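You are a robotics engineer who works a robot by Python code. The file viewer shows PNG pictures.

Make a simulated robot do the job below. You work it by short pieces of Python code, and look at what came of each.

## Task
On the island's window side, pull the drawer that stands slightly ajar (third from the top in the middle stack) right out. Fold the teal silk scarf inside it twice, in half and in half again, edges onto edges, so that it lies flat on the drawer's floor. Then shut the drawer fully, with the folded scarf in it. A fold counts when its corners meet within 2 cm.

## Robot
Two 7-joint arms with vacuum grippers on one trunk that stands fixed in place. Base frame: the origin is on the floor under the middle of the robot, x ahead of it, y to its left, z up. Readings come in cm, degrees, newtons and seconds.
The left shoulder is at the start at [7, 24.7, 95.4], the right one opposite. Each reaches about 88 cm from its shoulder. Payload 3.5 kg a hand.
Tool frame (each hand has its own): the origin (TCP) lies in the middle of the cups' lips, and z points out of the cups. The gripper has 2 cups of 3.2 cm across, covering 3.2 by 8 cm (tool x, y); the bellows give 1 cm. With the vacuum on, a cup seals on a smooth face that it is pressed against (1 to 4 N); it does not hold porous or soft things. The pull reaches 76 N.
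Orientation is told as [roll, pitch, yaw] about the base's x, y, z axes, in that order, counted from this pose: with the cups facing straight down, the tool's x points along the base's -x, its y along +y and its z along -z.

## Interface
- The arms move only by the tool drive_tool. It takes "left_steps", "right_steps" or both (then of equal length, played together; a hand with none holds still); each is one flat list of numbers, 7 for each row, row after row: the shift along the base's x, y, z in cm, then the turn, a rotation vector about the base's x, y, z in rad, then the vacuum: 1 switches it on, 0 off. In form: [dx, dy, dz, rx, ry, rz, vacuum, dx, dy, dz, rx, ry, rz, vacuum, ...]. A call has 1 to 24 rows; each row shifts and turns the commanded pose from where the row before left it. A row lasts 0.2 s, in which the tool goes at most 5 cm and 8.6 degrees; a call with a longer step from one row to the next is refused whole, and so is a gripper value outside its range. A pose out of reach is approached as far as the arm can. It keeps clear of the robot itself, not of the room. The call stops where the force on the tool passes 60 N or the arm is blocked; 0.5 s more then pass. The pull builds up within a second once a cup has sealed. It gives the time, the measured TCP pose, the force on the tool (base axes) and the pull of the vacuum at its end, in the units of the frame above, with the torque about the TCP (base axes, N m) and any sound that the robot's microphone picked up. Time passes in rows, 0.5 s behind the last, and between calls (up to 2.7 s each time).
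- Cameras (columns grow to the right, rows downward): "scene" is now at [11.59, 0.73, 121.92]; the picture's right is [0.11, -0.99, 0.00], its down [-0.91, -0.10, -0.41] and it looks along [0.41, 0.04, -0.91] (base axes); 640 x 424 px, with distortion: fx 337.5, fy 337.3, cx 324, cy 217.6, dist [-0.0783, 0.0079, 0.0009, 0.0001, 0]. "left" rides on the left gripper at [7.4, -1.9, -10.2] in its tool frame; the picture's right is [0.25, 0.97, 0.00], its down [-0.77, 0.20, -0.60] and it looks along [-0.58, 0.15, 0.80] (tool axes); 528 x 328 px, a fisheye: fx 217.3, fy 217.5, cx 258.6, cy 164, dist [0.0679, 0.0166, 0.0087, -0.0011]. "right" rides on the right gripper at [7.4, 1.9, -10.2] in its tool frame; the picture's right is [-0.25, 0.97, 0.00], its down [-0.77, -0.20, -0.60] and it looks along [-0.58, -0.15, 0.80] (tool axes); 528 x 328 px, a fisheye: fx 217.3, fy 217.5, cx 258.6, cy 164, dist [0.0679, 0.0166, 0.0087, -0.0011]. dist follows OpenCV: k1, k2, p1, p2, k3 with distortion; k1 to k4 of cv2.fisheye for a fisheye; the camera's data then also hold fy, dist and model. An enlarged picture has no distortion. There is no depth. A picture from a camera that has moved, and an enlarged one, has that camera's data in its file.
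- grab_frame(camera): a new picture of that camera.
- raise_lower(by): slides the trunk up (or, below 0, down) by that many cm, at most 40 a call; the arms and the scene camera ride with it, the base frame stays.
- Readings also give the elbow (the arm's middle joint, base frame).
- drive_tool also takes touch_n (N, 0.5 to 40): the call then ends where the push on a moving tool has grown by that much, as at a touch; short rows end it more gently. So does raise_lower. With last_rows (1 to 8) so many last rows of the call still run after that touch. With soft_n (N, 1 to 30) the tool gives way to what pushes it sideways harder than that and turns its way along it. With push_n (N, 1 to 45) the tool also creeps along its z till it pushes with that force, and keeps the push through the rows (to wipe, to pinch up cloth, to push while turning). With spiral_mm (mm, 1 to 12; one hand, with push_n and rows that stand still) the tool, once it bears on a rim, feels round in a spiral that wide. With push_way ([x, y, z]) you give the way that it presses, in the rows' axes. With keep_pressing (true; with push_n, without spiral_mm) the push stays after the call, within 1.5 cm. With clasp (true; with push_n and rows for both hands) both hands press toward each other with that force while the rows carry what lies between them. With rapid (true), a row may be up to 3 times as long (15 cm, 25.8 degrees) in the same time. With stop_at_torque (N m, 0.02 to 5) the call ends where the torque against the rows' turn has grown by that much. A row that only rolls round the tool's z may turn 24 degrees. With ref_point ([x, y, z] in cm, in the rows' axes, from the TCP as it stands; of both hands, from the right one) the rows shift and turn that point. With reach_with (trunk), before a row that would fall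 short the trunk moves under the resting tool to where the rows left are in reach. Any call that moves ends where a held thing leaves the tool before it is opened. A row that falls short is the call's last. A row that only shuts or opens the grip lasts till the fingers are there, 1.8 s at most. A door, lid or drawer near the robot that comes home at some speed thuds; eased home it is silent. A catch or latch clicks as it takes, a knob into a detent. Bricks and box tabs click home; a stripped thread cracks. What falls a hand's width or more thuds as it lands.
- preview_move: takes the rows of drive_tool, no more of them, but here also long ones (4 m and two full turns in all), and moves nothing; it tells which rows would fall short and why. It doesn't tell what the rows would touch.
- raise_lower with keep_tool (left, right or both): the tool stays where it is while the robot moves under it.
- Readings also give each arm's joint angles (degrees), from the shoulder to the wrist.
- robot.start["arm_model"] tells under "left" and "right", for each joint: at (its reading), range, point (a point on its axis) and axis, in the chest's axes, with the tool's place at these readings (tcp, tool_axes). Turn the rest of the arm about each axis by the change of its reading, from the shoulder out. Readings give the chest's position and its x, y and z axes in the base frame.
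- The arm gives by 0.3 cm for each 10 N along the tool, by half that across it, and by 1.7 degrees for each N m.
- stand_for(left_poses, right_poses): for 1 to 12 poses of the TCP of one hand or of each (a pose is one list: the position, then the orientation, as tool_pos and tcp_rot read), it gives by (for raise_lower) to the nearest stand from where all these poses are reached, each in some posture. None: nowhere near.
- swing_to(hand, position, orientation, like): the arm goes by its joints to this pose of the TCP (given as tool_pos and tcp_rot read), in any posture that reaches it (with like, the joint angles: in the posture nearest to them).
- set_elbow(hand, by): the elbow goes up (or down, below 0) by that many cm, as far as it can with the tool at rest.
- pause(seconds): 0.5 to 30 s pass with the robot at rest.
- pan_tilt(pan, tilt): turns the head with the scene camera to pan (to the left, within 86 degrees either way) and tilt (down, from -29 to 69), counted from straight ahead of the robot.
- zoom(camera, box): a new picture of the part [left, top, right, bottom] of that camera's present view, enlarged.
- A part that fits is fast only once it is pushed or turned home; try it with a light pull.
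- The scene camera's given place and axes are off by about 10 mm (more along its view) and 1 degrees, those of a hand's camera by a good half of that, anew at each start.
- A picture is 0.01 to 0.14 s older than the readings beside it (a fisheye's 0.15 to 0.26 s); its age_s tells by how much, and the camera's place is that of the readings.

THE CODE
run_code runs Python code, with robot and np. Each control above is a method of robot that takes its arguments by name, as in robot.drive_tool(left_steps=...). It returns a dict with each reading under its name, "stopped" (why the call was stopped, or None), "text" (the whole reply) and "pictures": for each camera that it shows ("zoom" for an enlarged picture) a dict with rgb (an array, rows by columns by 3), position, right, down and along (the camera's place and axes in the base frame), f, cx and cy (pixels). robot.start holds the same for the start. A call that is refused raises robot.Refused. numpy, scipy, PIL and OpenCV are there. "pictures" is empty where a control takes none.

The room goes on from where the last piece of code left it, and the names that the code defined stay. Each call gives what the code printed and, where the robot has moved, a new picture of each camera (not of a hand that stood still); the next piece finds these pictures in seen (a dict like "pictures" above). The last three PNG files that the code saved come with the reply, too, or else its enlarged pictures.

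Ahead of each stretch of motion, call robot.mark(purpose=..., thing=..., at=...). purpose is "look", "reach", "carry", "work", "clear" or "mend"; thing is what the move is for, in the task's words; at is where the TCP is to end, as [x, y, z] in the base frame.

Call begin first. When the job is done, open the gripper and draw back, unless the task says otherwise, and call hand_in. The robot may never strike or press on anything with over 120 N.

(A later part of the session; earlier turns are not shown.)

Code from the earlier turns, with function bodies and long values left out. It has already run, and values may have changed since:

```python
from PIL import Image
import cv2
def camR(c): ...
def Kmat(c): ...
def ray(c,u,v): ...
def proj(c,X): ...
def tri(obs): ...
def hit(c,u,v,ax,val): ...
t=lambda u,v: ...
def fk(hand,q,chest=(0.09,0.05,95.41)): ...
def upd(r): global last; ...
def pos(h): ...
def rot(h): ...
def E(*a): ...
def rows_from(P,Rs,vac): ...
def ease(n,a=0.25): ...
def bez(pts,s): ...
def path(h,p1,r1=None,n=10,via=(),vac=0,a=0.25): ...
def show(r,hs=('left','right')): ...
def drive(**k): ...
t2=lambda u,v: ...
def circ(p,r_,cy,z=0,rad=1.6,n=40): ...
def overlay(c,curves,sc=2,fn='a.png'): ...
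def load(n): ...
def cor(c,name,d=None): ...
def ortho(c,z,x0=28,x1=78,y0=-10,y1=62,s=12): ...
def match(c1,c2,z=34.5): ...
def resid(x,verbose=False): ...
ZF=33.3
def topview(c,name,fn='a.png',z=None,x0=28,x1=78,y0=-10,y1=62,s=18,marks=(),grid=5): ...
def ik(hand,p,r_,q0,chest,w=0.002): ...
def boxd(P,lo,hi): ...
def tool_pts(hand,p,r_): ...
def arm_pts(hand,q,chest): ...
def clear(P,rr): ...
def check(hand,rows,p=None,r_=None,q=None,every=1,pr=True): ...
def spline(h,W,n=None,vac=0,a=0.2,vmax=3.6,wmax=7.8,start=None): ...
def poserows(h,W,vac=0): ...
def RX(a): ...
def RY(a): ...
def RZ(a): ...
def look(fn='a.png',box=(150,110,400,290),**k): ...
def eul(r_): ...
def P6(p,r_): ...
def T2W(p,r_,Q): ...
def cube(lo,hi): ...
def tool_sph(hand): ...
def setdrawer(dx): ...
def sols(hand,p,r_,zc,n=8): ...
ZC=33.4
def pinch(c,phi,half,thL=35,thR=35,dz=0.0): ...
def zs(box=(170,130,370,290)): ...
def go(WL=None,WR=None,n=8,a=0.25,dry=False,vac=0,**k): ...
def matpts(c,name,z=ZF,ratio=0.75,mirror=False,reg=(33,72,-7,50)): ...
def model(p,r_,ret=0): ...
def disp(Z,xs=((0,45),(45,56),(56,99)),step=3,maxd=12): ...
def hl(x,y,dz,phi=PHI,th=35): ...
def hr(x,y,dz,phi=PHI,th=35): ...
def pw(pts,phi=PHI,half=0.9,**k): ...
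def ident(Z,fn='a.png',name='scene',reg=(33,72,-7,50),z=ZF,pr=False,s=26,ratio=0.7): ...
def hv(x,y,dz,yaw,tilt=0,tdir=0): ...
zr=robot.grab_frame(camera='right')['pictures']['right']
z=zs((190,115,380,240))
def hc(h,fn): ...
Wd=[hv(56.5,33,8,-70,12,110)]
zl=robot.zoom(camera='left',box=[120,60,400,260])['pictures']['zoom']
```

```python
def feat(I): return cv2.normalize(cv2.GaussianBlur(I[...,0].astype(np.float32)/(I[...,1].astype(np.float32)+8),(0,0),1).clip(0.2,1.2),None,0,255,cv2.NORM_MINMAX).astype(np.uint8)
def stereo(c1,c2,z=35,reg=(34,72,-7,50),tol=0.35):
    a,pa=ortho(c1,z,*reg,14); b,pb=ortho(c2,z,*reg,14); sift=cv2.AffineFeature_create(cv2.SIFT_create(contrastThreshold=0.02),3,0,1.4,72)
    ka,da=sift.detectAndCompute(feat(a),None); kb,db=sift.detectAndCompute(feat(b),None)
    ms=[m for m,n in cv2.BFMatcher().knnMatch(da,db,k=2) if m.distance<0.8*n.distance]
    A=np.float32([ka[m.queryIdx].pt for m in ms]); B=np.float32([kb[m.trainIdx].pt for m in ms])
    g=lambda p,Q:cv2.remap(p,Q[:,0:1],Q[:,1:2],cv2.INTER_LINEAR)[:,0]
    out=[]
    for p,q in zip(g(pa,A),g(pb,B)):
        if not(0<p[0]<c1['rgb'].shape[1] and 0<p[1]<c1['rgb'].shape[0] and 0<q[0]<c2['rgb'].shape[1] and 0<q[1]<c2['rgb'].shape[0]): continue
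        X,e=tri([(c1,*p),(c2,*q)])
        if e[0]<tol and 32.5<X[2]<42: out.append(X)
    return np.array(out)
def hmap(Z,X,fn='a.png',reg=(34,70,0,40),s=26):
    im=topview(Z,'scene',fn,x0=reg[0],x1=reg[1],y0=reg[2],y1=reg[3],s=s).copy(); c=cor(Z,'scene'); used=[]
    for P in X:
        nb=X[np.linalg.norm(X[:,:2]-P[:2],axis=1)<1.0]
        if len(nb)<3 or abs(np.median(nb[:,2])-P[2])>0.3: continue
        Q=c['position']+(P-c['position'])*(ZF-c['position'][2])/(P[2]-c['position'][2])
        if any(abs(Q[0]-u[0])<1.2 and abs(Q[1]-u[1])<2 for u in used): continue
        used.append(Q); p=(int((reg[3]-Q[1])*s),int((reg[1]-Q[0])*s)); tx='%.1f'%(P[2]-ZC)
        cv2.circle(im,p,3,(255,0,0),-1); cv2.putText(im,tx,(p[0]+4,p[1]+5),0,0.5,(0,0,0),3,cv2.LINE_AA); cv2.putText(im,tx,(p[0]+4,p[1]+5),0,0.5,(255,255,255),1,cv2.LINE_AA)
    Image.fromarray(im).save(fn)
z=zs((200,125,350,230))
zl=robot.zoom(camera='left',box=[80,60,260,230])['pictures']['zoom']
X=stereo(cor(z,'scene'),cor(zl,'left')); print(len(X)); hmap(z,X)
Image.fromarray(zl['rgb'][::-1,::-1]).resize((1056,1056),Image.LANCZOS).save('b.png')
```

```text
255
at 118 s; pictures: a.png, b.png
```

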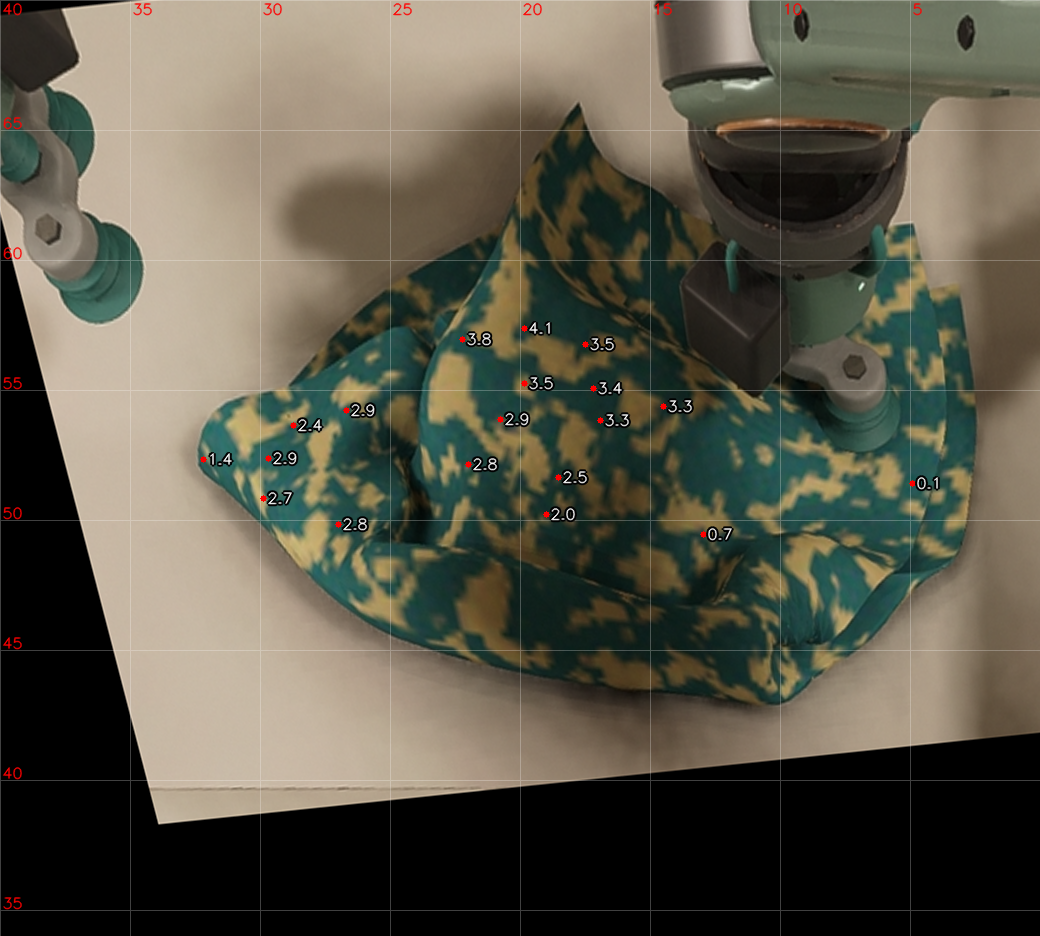

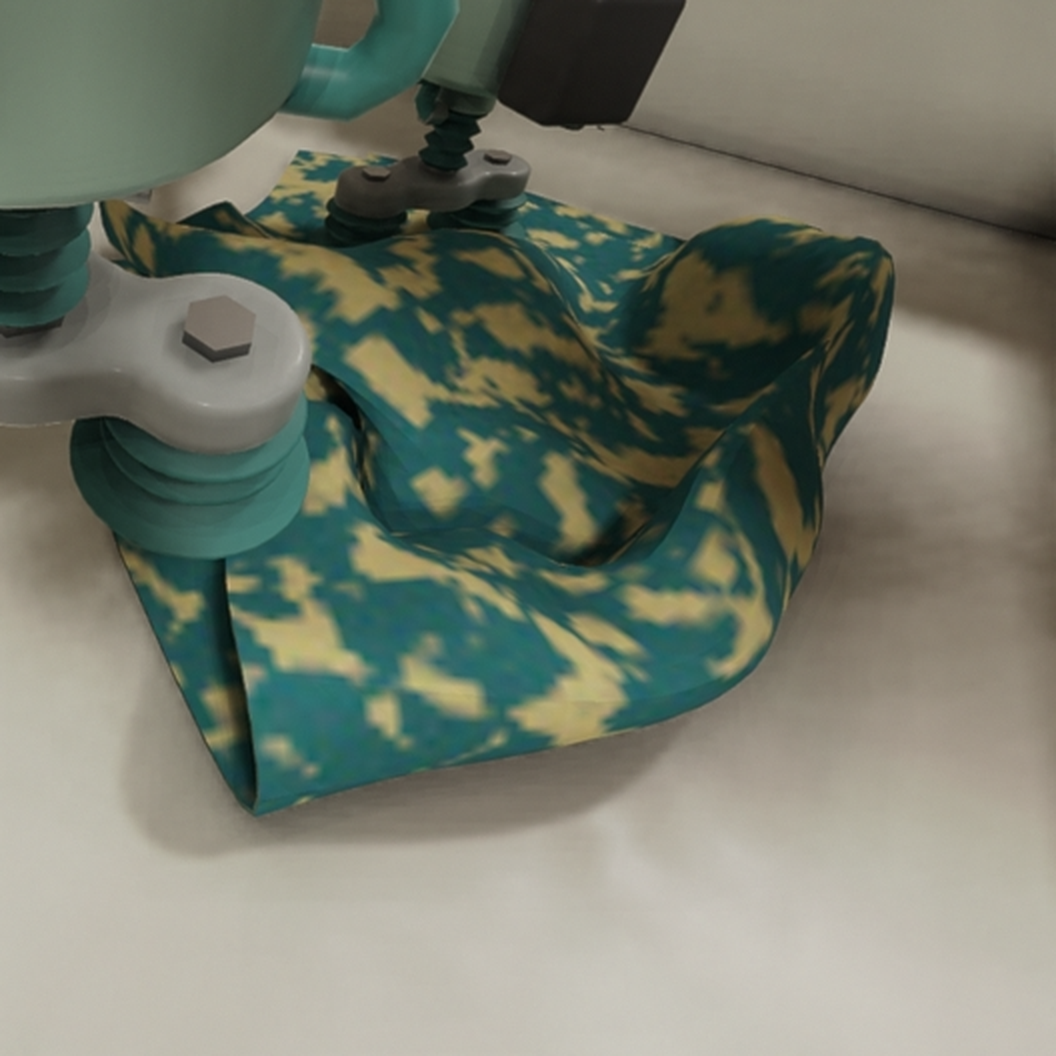

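```python
Wd=[hv(57.3,28,7,-15,10,150),hv(57.8,24.6,4,37,8,170),hv(57.8,24.6,-0.3,37,7,170)]
Wd2=[hv(55.2,28,-0.35,58,6,160),hv(50.8,31.0,-0.35,88,5,150)]
go(Wd,None,n=19,dry=True)
robot.mark(purpose='reach',thing='the folded scarf: lower layer at the left end',at=[57.8,24.6,33.4])
r=go(Wd,None,n=20,a=0.15)
zp=zs((190,115,380,240)); Image.fromarray(zp['rgb']).resize((1280,844),Image.LANCZOS).save('a.png'); hc('left','b.png');
```

```text
left
1 [56.51 32.91 41.73] err0.0 tool (4.5, 'h2', 8) arm (4.4, 'h2', 17) [  88.   47.   67.   84.   56.   -8. -121.]
4 [56.73 31.6  41.65] err0.0 tool (4.4, 'h2', 8) arm (4.2, 'h2', 17) [  87.   46.   70.   86.   56.   -4. -106.]
7 [57.08 29.39 41.22] err0.0 tool (4.5, 'h2', 8) arm (4.4, 'h2', 17) [ 84.  44.  74.  87.  59.   3. -80.]
10 [57.39 27.4  40.59] err0.0 tool (4.4, 'h2', 8) arm (4.3, 'h2', 17) [ 81.  41.  78.  86.  62.   9. -53.]
13 [57.69 25.37 39.64] err0.0 tool (4.1, 'h2', 8) arm (3.9, 'h2', 16) [ 78.  37.  82.  84.  67.  13. -21.]
16 [57.8  24.6  37.48] err0.0 tool (4.1, 'h2', 8) arm (3.4, 'h2', 14) [ 75.  35.  84.  80.  66.  14. -10.]
19 [57.8  24.6  33.51] err0.0 tool (5.8, 'h2', 8) arm (3.0, 'h2', 11) [ 72.  32.  82.  74.  62.  14. -13.]
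every row is in reach
Traceback (most recent call last):
  File "code59", line 6, in <module>
    r=go(Wd,None,n=20,a=0.15)
  File "code33", line 11, in go
    r=drive(**kw,**k)
  File "code5", line 33, in drive
    r=upd(robot.drive_tool(**k)); show(r,[h for h in ('left','right') if h+'_steps' in k]); return r
          ~~~~~~~~~~~~~~~~^^^^^
Refused: row 12 steps farther than a row can; nothing moved
at 118 s; pictures: scene
```

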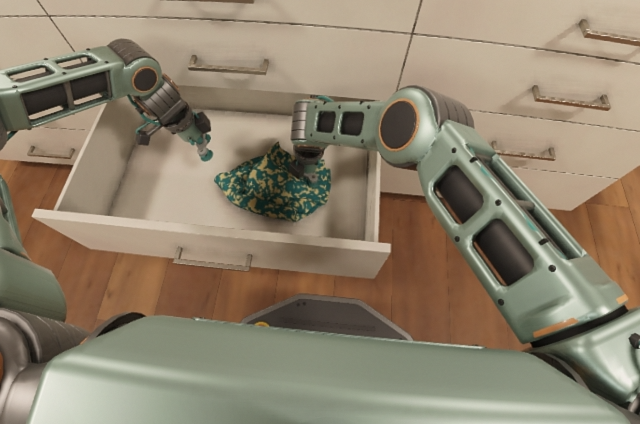

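```python
r=go(Wd[:2],None,n=19,a=0.15)
r=go(Wd[2:],None,n=6)
zp=zs((190,115,380,240)); Image.fromarray(zp['rgb']).resize((1280,844),Image.LANCZOS).save('a.png'); hc('left','b.png');
```

```text
t 121.7 stopped None chest [-0.08, -0.02, 80.44] []
  left [57.76, 24.43, 37.87] [-5.8, -5.4, 37.5] F [-0.4, 0.3, -0.1] T [-0.01, -0.01, 0.0] pull 0.0 q [75.2, 35.0, 83.1, 81.0, 66.1, 14.2, -8.9] el [36.84, 42.7, 72.29]
t 123.3 stopped None chest [-0.05, 0.03, 80.28] []
  left [57.77, 24.5, 33.49] [-5.2, -4.9, 37.4] F [0.2, 0.0, 0.5] T [0.01, 0.0, -0.02] pull 0.1 q [71.4, 32.2, 81.9, 74.5, 62.2, 14.1, -12.7] el [36.98, 41.2, 69.88]
at 123 s; pictures: scene, left, a.png, b.png
```

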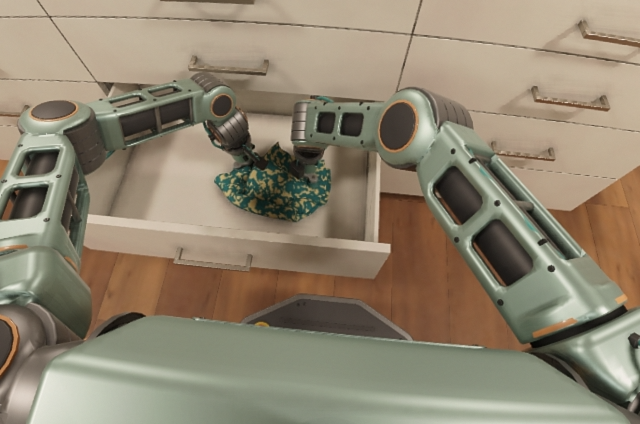

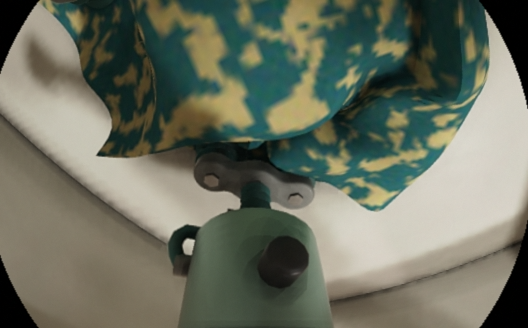

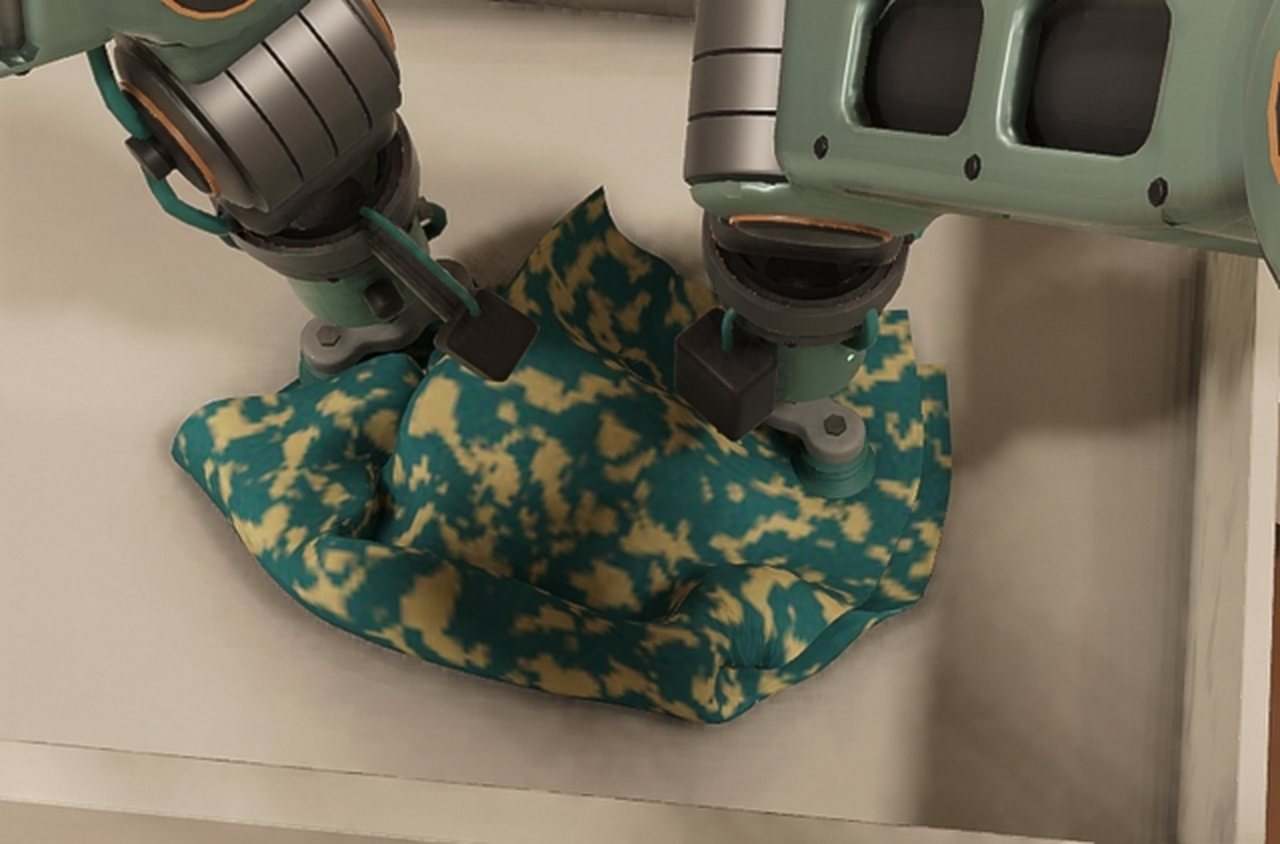

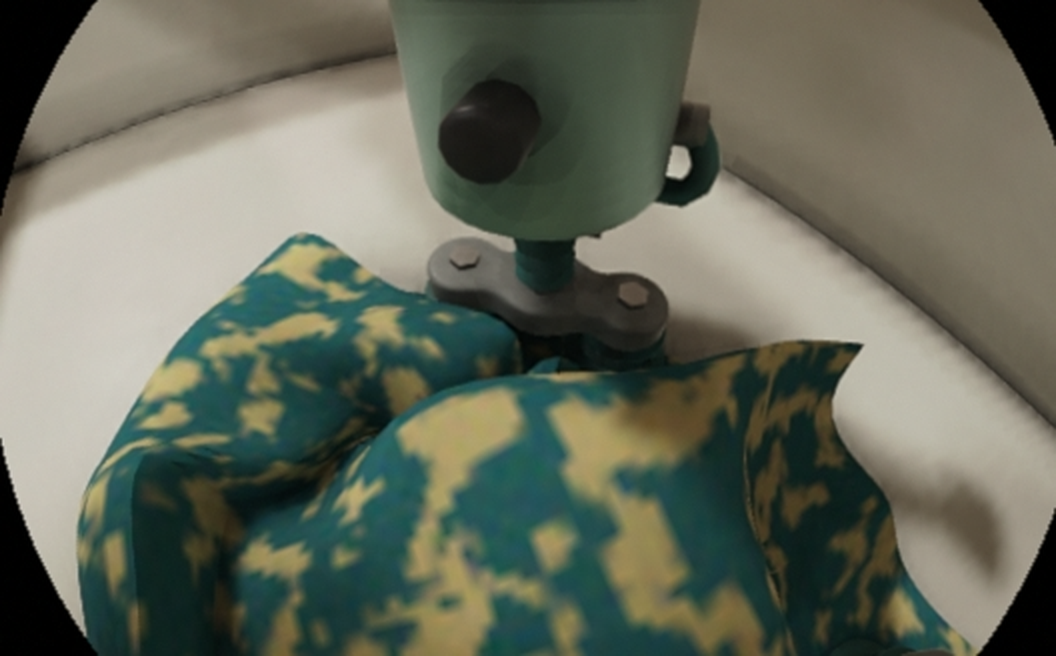

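```python
def hf(x,y,z,yaw,tilt=0,tdir=0):
    p,r_=hv(x,y,0,yaw,tilt,tdir); return (np.array([x,y,z]),r_)
robot.mark(purpose='work',thing='the folded scarf: draw the pleat out of the lower layer',at=[50.8,31,33])
r=go([hf(57.8,24.7,33.0,38,6,170),hf(55.6,28.2,33.0,58,5,160),hf(51.2,31.0,33.0,86,4,150)],None,n=20)
z=zs((190,115,380,240)); res=ident(z,reg=(34,70,0,40)); hc('left','b.png');
```

```text
t 127.5 stopped None chest [-0.06, 0.02, 80.29] []
  left [51.16, 31.01, 33.05] [-3.5, 1.7, 86.2] F [0.8, -0.6, 2.2] T [-0.01, 0.04, -0.03] pull 0.0 q [64.0, 45.7, 90.5, 86.3, 66.2, 17.1, 32.7] el [31.41, 47.92, 68.24]
at 128 s; pictures: scene, left, a.png, b.png
```

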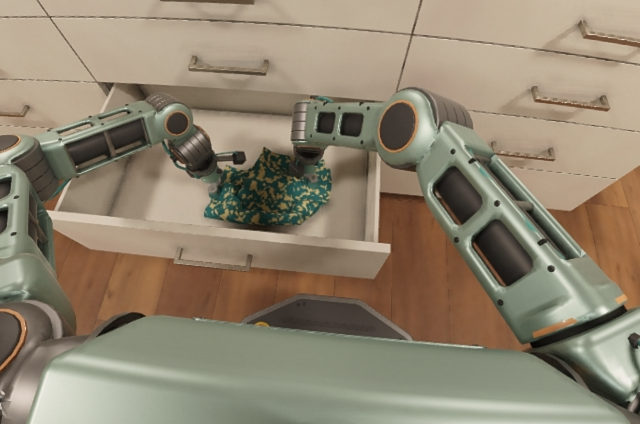

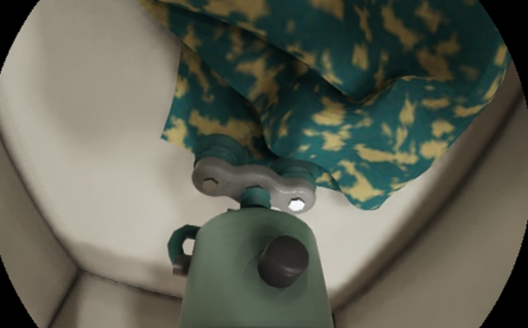

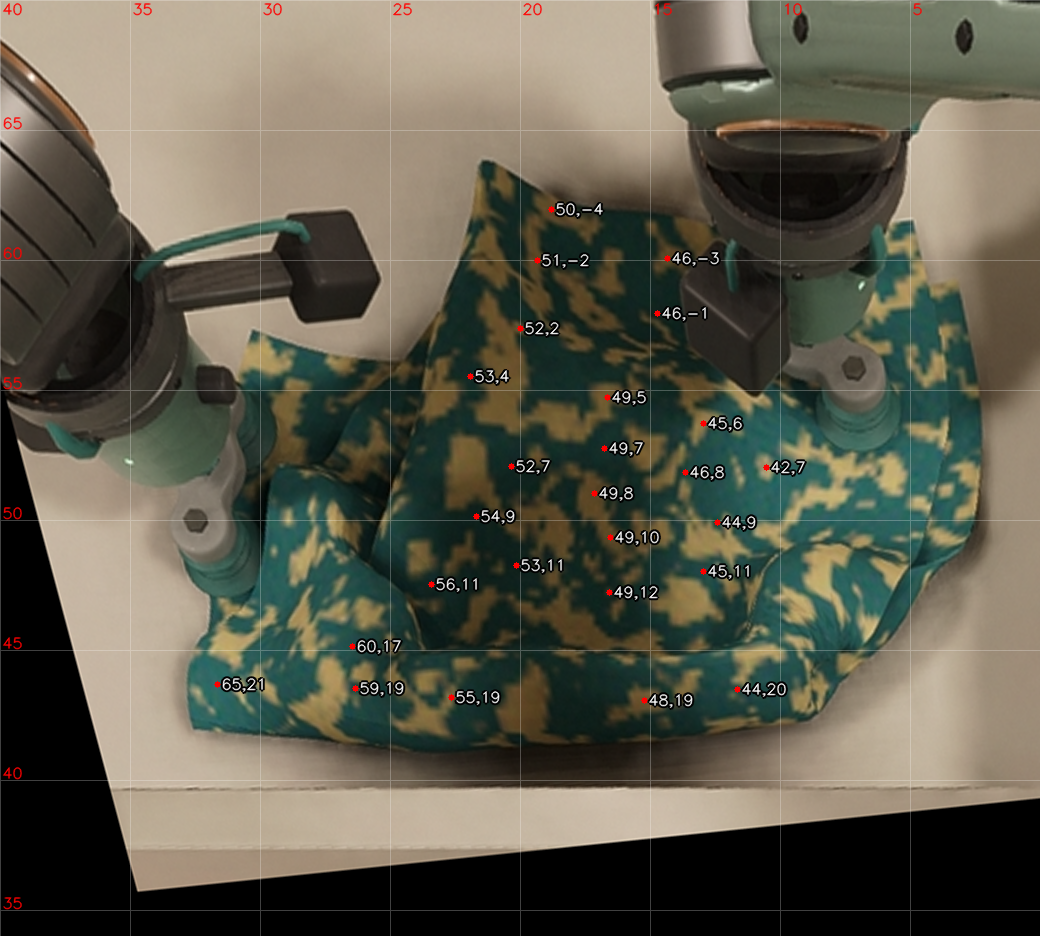

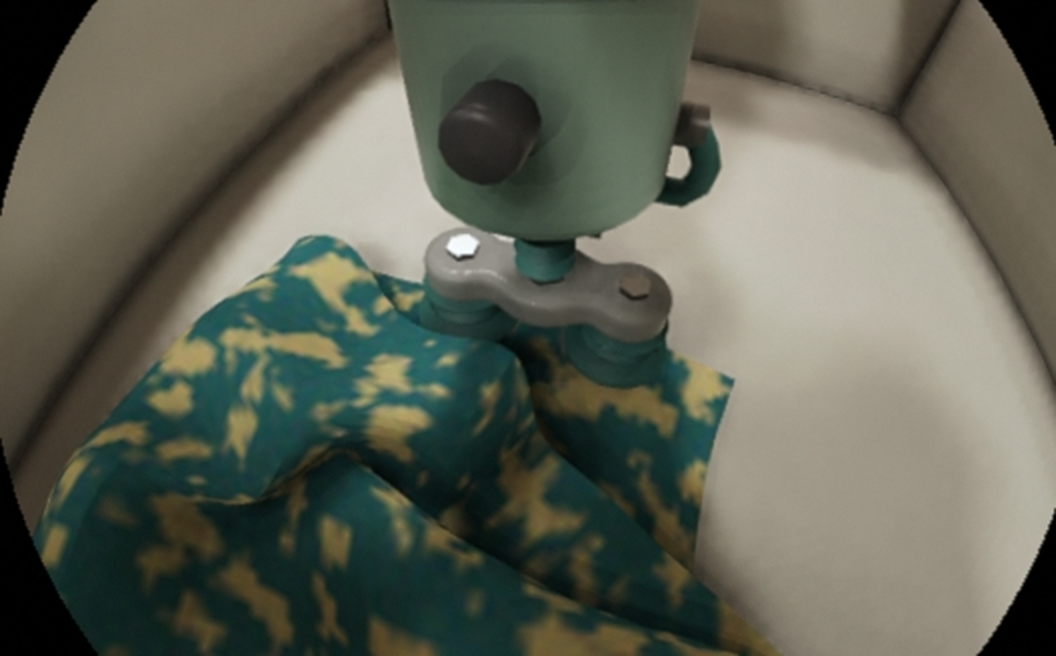

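```python
robot.mark(purpose='work',thing='the folded scarf: slide it to the middle of the drawer and draw it taut',at=[55.5,32.6,33])
WLd=[hf(55.6,32.6,33.0,86,5,160)]; WRd=[hf(58.8,8.8,33.2,142,7,-130)]
go(WLd,WRd,n=8,dry=True)
r=go(WLd,WRd,n=9)
z=zs((190,115,380,240)); res=ident(z,reg=(34,70,0,40)); hc('left','b.png'); hc('right','c.png');
```

```text
left
1 [51.38 31.07 33.  ] err0.0 tool (10.5, 'h2', 8) arm (7.7, 'h2', 11) [64. 45. 91. 86. 66. 17. 32.]
2 [51.94 31.27 33.  ] err0.0 tool (10.0, 'h2', 8) arm (7.3, 'h2', 11) [65. 45. 91. 84. 66. 16. 31.]
3 [52.67 31.53 33.  ] err0.0 tool (9.4, 'h2', 8) arm (6.8, 'h2', 11) [65. 45. 90. 83. 66. 16. 30.]
4 [53.4 31.8 33. ] err0.0 tool (8.9, 'h2', 8) arm (6.3, 'h2', 11) [65. 44. 90. 81. 66. 15. 29.]
5 [54.13 32.07 33.  ] err0.0 tool (8.3, 'h2', 8) arm (5.7, 'h2', 11) [66. 43. 90. 79. 65. 15. 28.]
6 [54.87 32.33 33.  ] err0.0 tool (7.8, 'h2', 8) arm (5.2, 'h2', 11) [66. 43. 90. 77. 65. 14. 27.]
7 [55.42 32.53 33.  ] err0.0 tool (7.4, 'h2', 8) arm (4.8, 'h2', 11) [66. 42. 90. 76. 65. 14. 26.]
8 [55.6 32.6 33. ] err0.0 tool (7.2, 'h2', 8) arm (4.7, 'h2', 11) [66. 42. 90. 75. 65. 14. 26.]
right
1 [55.64  8.99 33.3 ] err0.0 tool (6.2, 'wallR', 9) arm (6.3, 'cab', 17) [  84.  -23.   32.   48.   34.  -29. -142.]
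2 [56.05  8.97 33.29] err0.0 tool (6.2, 'wallR', 9) arm (6.1, 'cab', 17) [  84.  -23.   33.   47.   35.  -29. -143.]
3 [56.6   8.93 33.27] err0.0 tool (5.9, 'cab', 8) arm (5.8, 'cab', 17) [  83.  -23.   33.   45.   36.  -28. -144.]
4 [57.15  8.9  33.25] err0.0 tool (5.6, 'cab', 8) arm (5.5, 'cab', 17) [  83.  -23.   34.   44.   37.  -28. -146.]
5 [57.7   8.87 33.23] err0.0 tool (5.3, 'cab', 8) arm (5.2, 'cab', 17) [  82.  -23.   34.   42.   38.  -28. -148.]
6 [58.25  8.83 33.22] err0.0 tool (5.0, 'cab', 8) arm (4.9, 'cab', 17) [  81.  -23.   36.   39.   40.  -27. -150.]
7 [58.66  8.81 33.2 ] err0.0 tool (4.8, 'cab', 8) arm (4.7, 'cab', 17) [  80.  -23.   37.   37.   42.  -26. -153.]
8 [58.8  8.8 33.2] err0.0 tool (4.7, 'cab', 8) arm (4.6, 'cab', 17) [  79.  -23.   38.   36.   42.  -26. -154.]
every row is in reach
t 129.6 stopped None chest [-0.04, -0.05, 80.41] []
  left [55.38, 32.52, 33.02] [-4.8, 1.5, 86.2] F [-0.1, -1.5, 1.2] T [0.02, 0.03, -0.02] pull 0.1 q [65.3, 42.2, 91.4, 75.4, 65.1, 14.4, 25.5] el [33.17, 46.22, 68.49]
  right [58.99, 8.65, 33.13] [-6.6, 0.3, 141.9] F [0.2, 1.4, 1.3] T [-0.04, -0.03, -0.04] pull 0.0 q [79.8, -23.8, 33.6, 37.1, 38.6, -28.2, -149.5] el [37.85, -8.65, 72.08]
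at 130 s; pictures: scene, right, left, a.png, b.png, c.png
```

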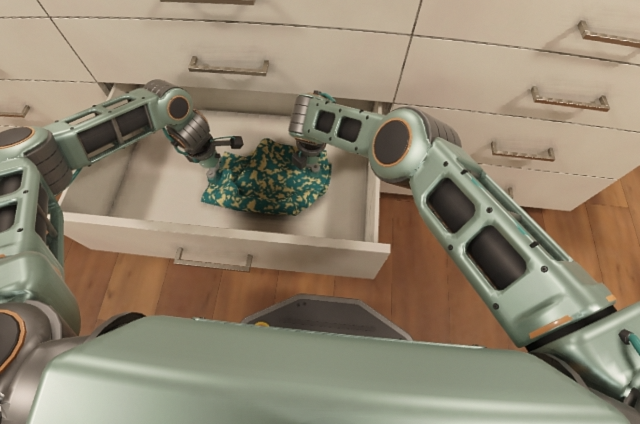

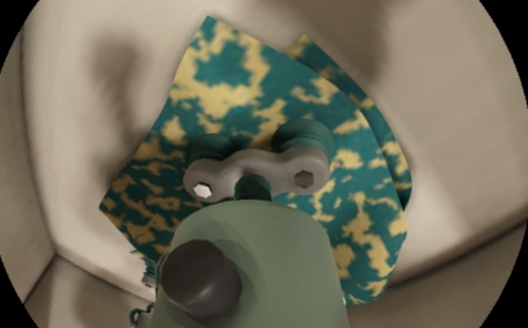

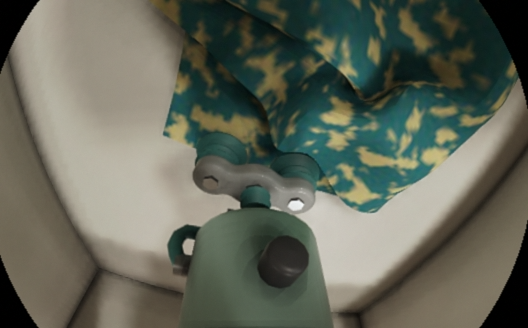

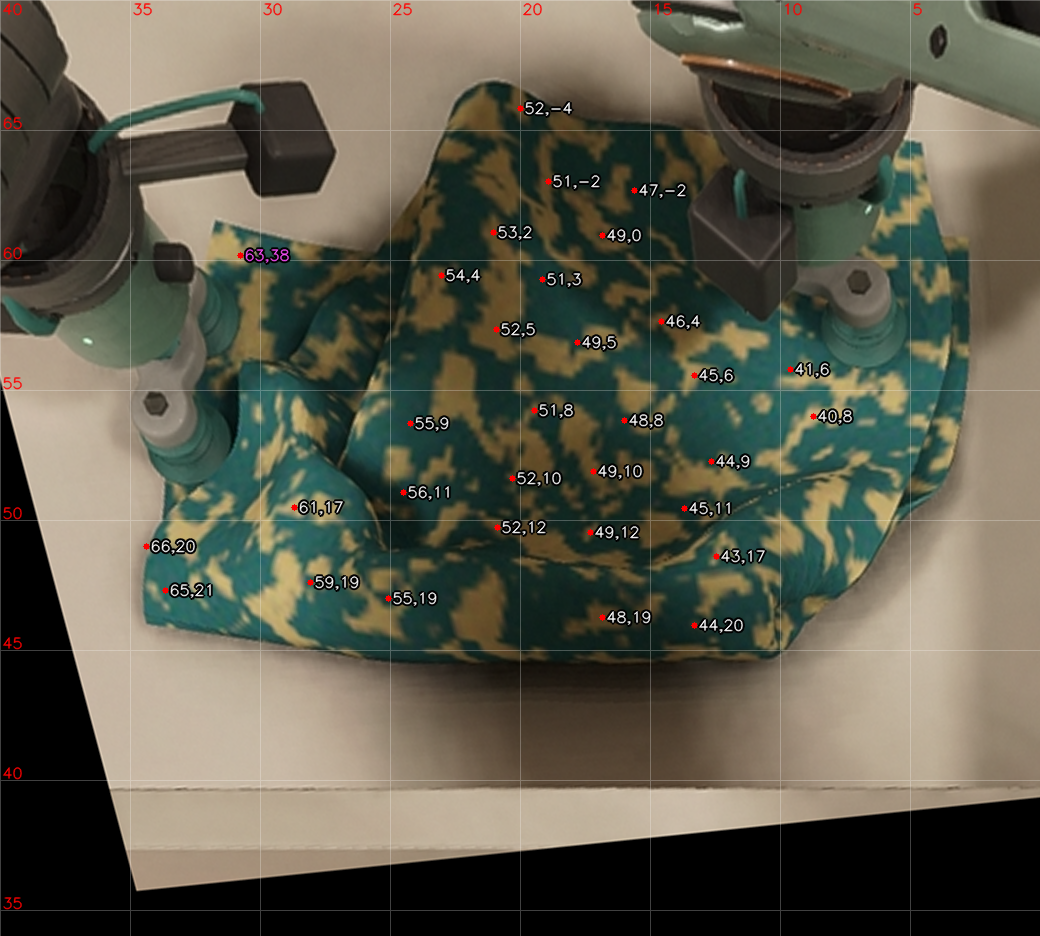

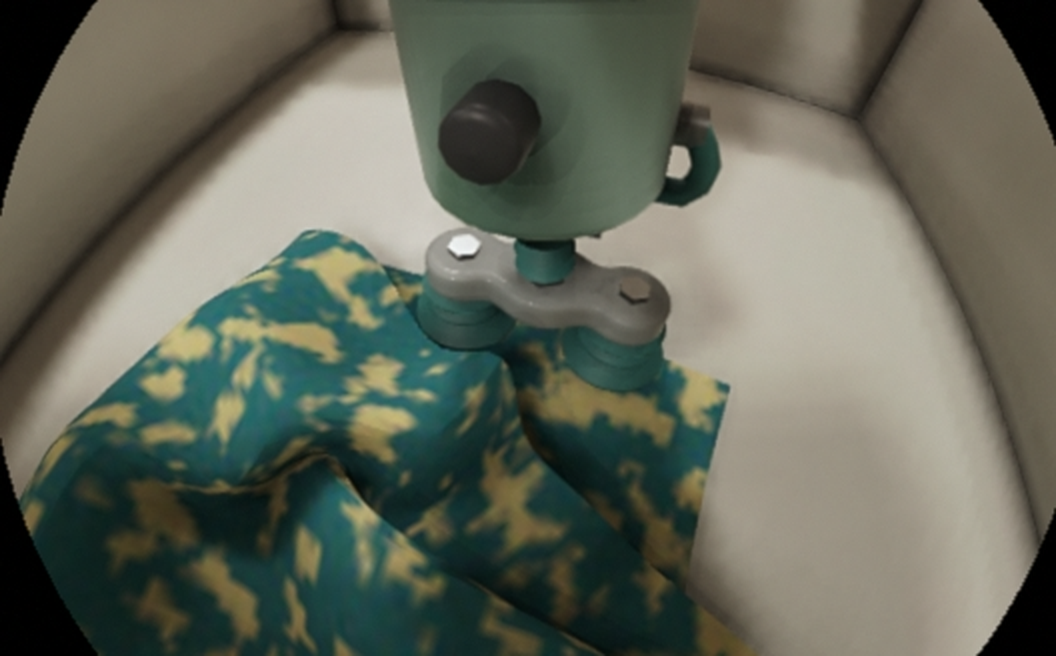

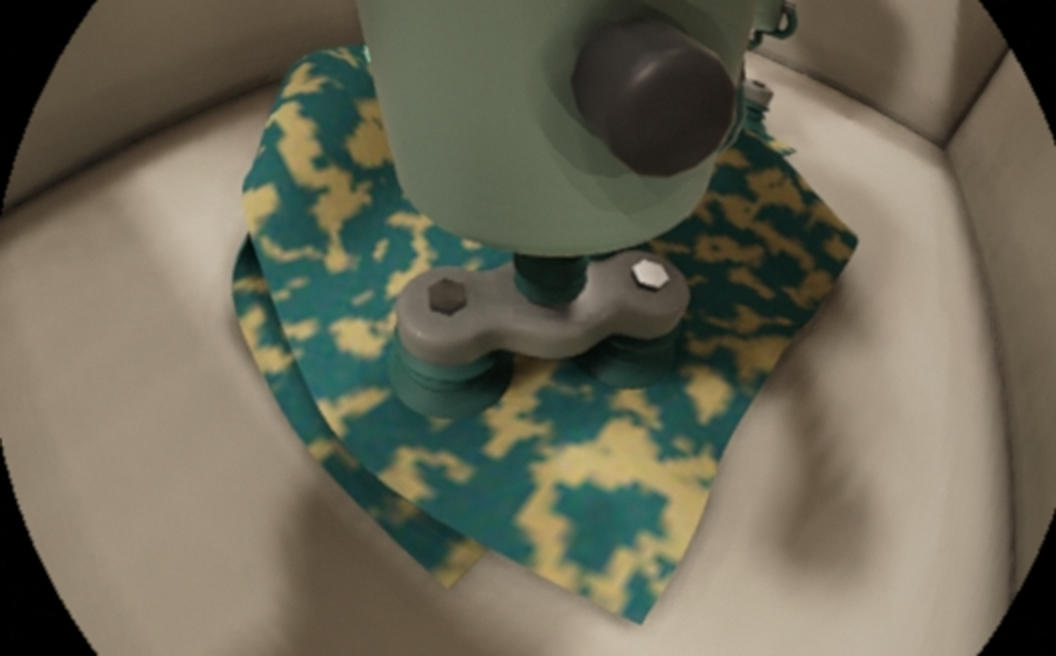

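```python
Wd=[hf(58,9.5,38,128,10,-110),hv(54,16.5,5.5,95,19,-90),hv(53.3,17.3,0.9,90,20,-90)]
Wd2=[hv(42.8,17.3,0.7,90,20,-90)]
go(None,Wd+Wd2,n=24,dry=True)
robot.mark(purpose='work',thing='the folded scarf: roll the fold edge out flat',at=[42.8,17.3,34.7])
r=go(None,Wd,n=16)
r=go(None,Wd2,n=16)
z=zs((190,115,380,240)); res=ident(z,reg=(34,70,0,40)); hc('left','b.png'); hc('right','c.png');
```

```text
right
1 [58.79  8.8  33.36] err0.0 tool (4.7, 'cab', 8) arm (4.6, 'cab', 17) [  79.  -23.   38.   37.   42.  -26. -153.]
5 [58.34  9.15 36.95] err0.0 tool (4.7, 'cab', 9) arm (4.8, 'cab', 17) [  85.  -18.   47.   47.   45.  -21. -145.]
9 [56.66 11.69 38.89] err0.0 tool (5.9, 'cab', 8) arm (5.8, 'cab', 17) [  85.  -15.   57.   51.   48.  -17. -130.]
13 [54.35 15.99 39.47] err0.0 tool (7.1, 'h2', 8) arm (7.0, 'h2', 17) [  82.  -16.   65.   50.   50.  -14. -115.]
17 [52.48 17.3  34.77] err0.0 tool (9.5, 'cab', 8) arm (9.3, 'h2', 15) [  75.  -17.   65.   46.   47.  -11. -111.]
21 [45.22 17.3  34.65] err0.0 tool (6.5, 'front', 8) arm (6.3, 'front', 17) [  75.  -11.   68.   67.   47.    3. -101.]
24 [42.8  17.3  34.65] err0.0 tool (4.0, 'front', 8) arm (3.9, 'front', 17) [ 74. -11.  68.  73.  48.   7. -99.]
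every row is in reach
t 133.1 stopped None chest [0.02, 0.09, 80.19] []
  right [53.41, 17.29, 34.73] [0.0, -19.8, 90.2] F [-0.7, -0.6, 0.3] T [-0.02, -0.02, -0.03] pull 0.1 q [76.6, -18.9, 59.3, 44.3, 43.2, -15.7, -107.3] el [38.67, -10.72, 71.01]
t 136.8 stopped None chest [-0.02, -0.03, 80.38] []
  right [42.92, 17.05, 34.36] [-0.1, -19.7, 90.2] F [0.2, 0.4, -0.2] T [-0.03, -0.02, 0.0] pull 0.1 q [75.3, -10.9, 65.8, 72.9, 45.6, 5.6, -97.3] el [40.03, -15.0, 70.38]
at 137 s; pictures: scene, right, a.png, b.png, c.png
```

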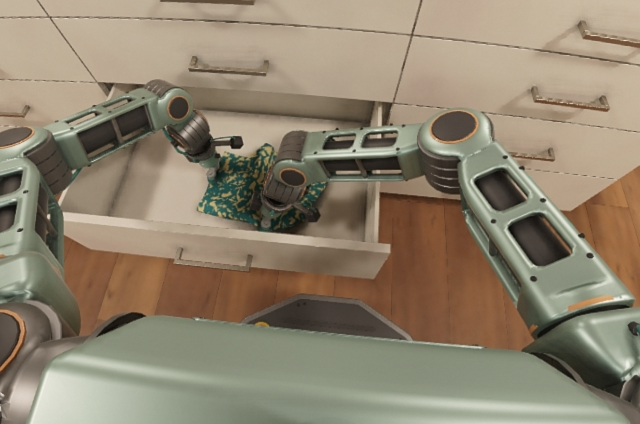

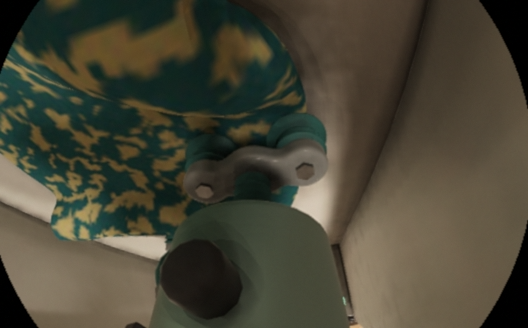

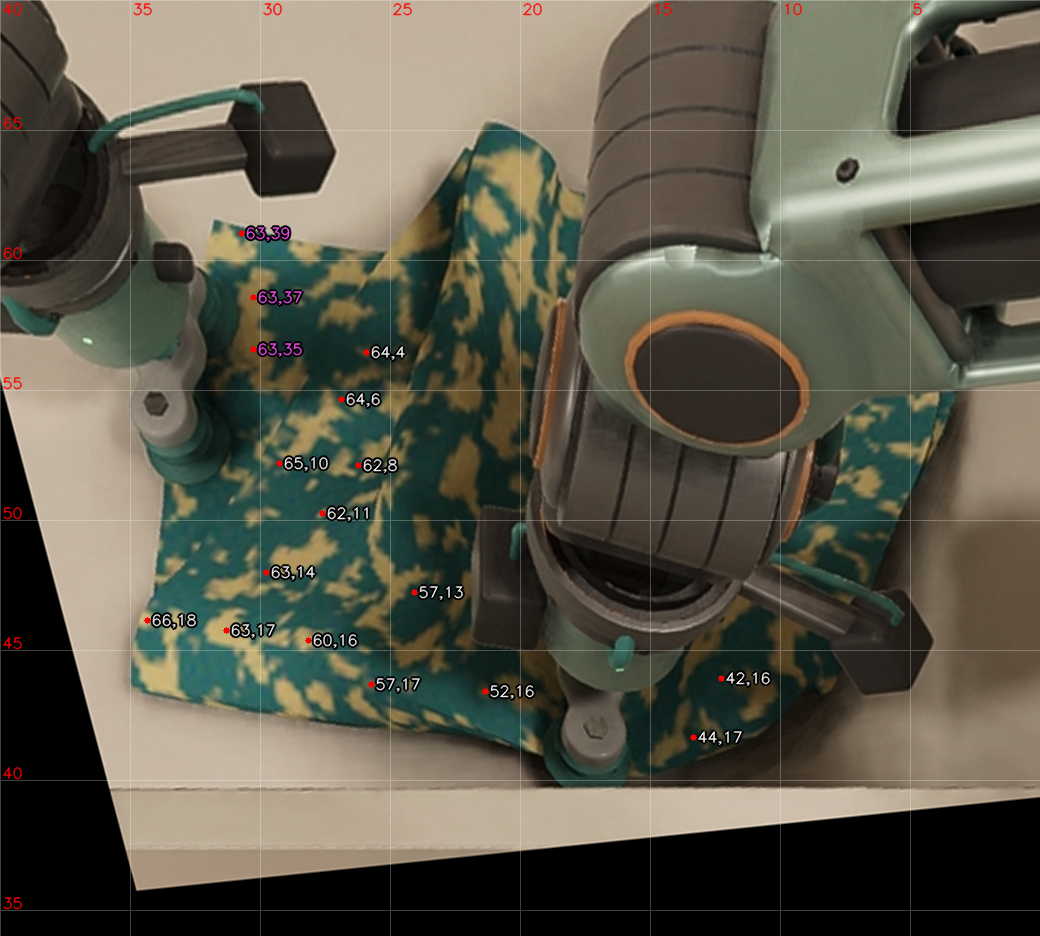

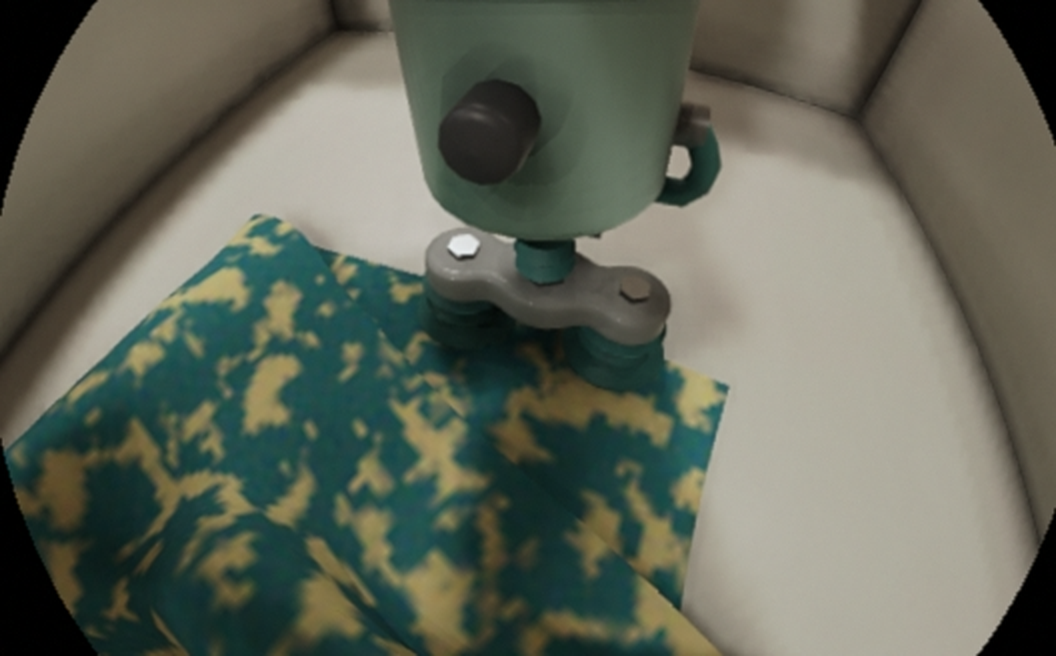

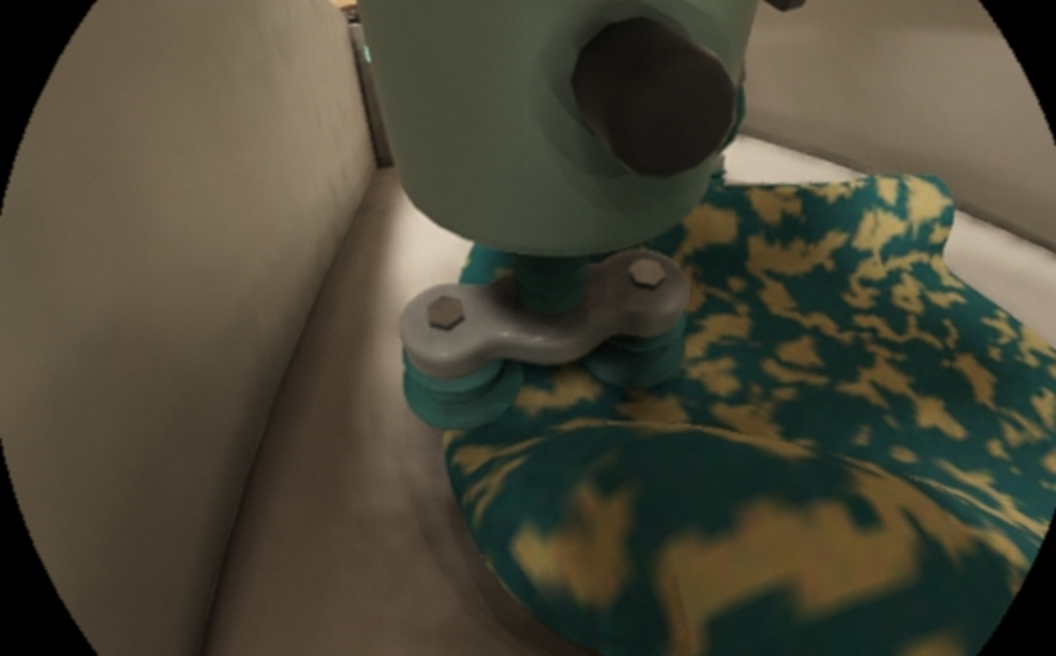

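```python
robot.mark(purpose='reach',thing='the folded scarf: the curled right end of the fold',at=[52,12,38])
r=go(None,[hv(43.5,17.3,4.5,90,20,-90),hv(49,15,7,100,16,-85),hv(55,12,7,110,12,-80)],n=12)
z=zs((190,115,380,240)); res=ident(z,reg=(34,70,0,40)); hc('right','c.png');
Image.fromarray(z['rgb']).resize((1280,844),Image.LANCZOS).save('b.png')
```

```text
t 139.6 stopped None chest [0.05, -0.12, 80.35] []
  right [55.06, 11.81, 40.65] [-2.3, -11.7, 110.4] F [-0.4, -0.3, 0.5] T [-0.04, 0.02, -0.01] pull 0.1 q [88.0, -15.0, 56.7, 54.4, 49.7, -21.4, -122.0] el [41.02, -12.68, 77.35]
at 140 s; pictures: scene, right, a.png, c.png, b.png
```

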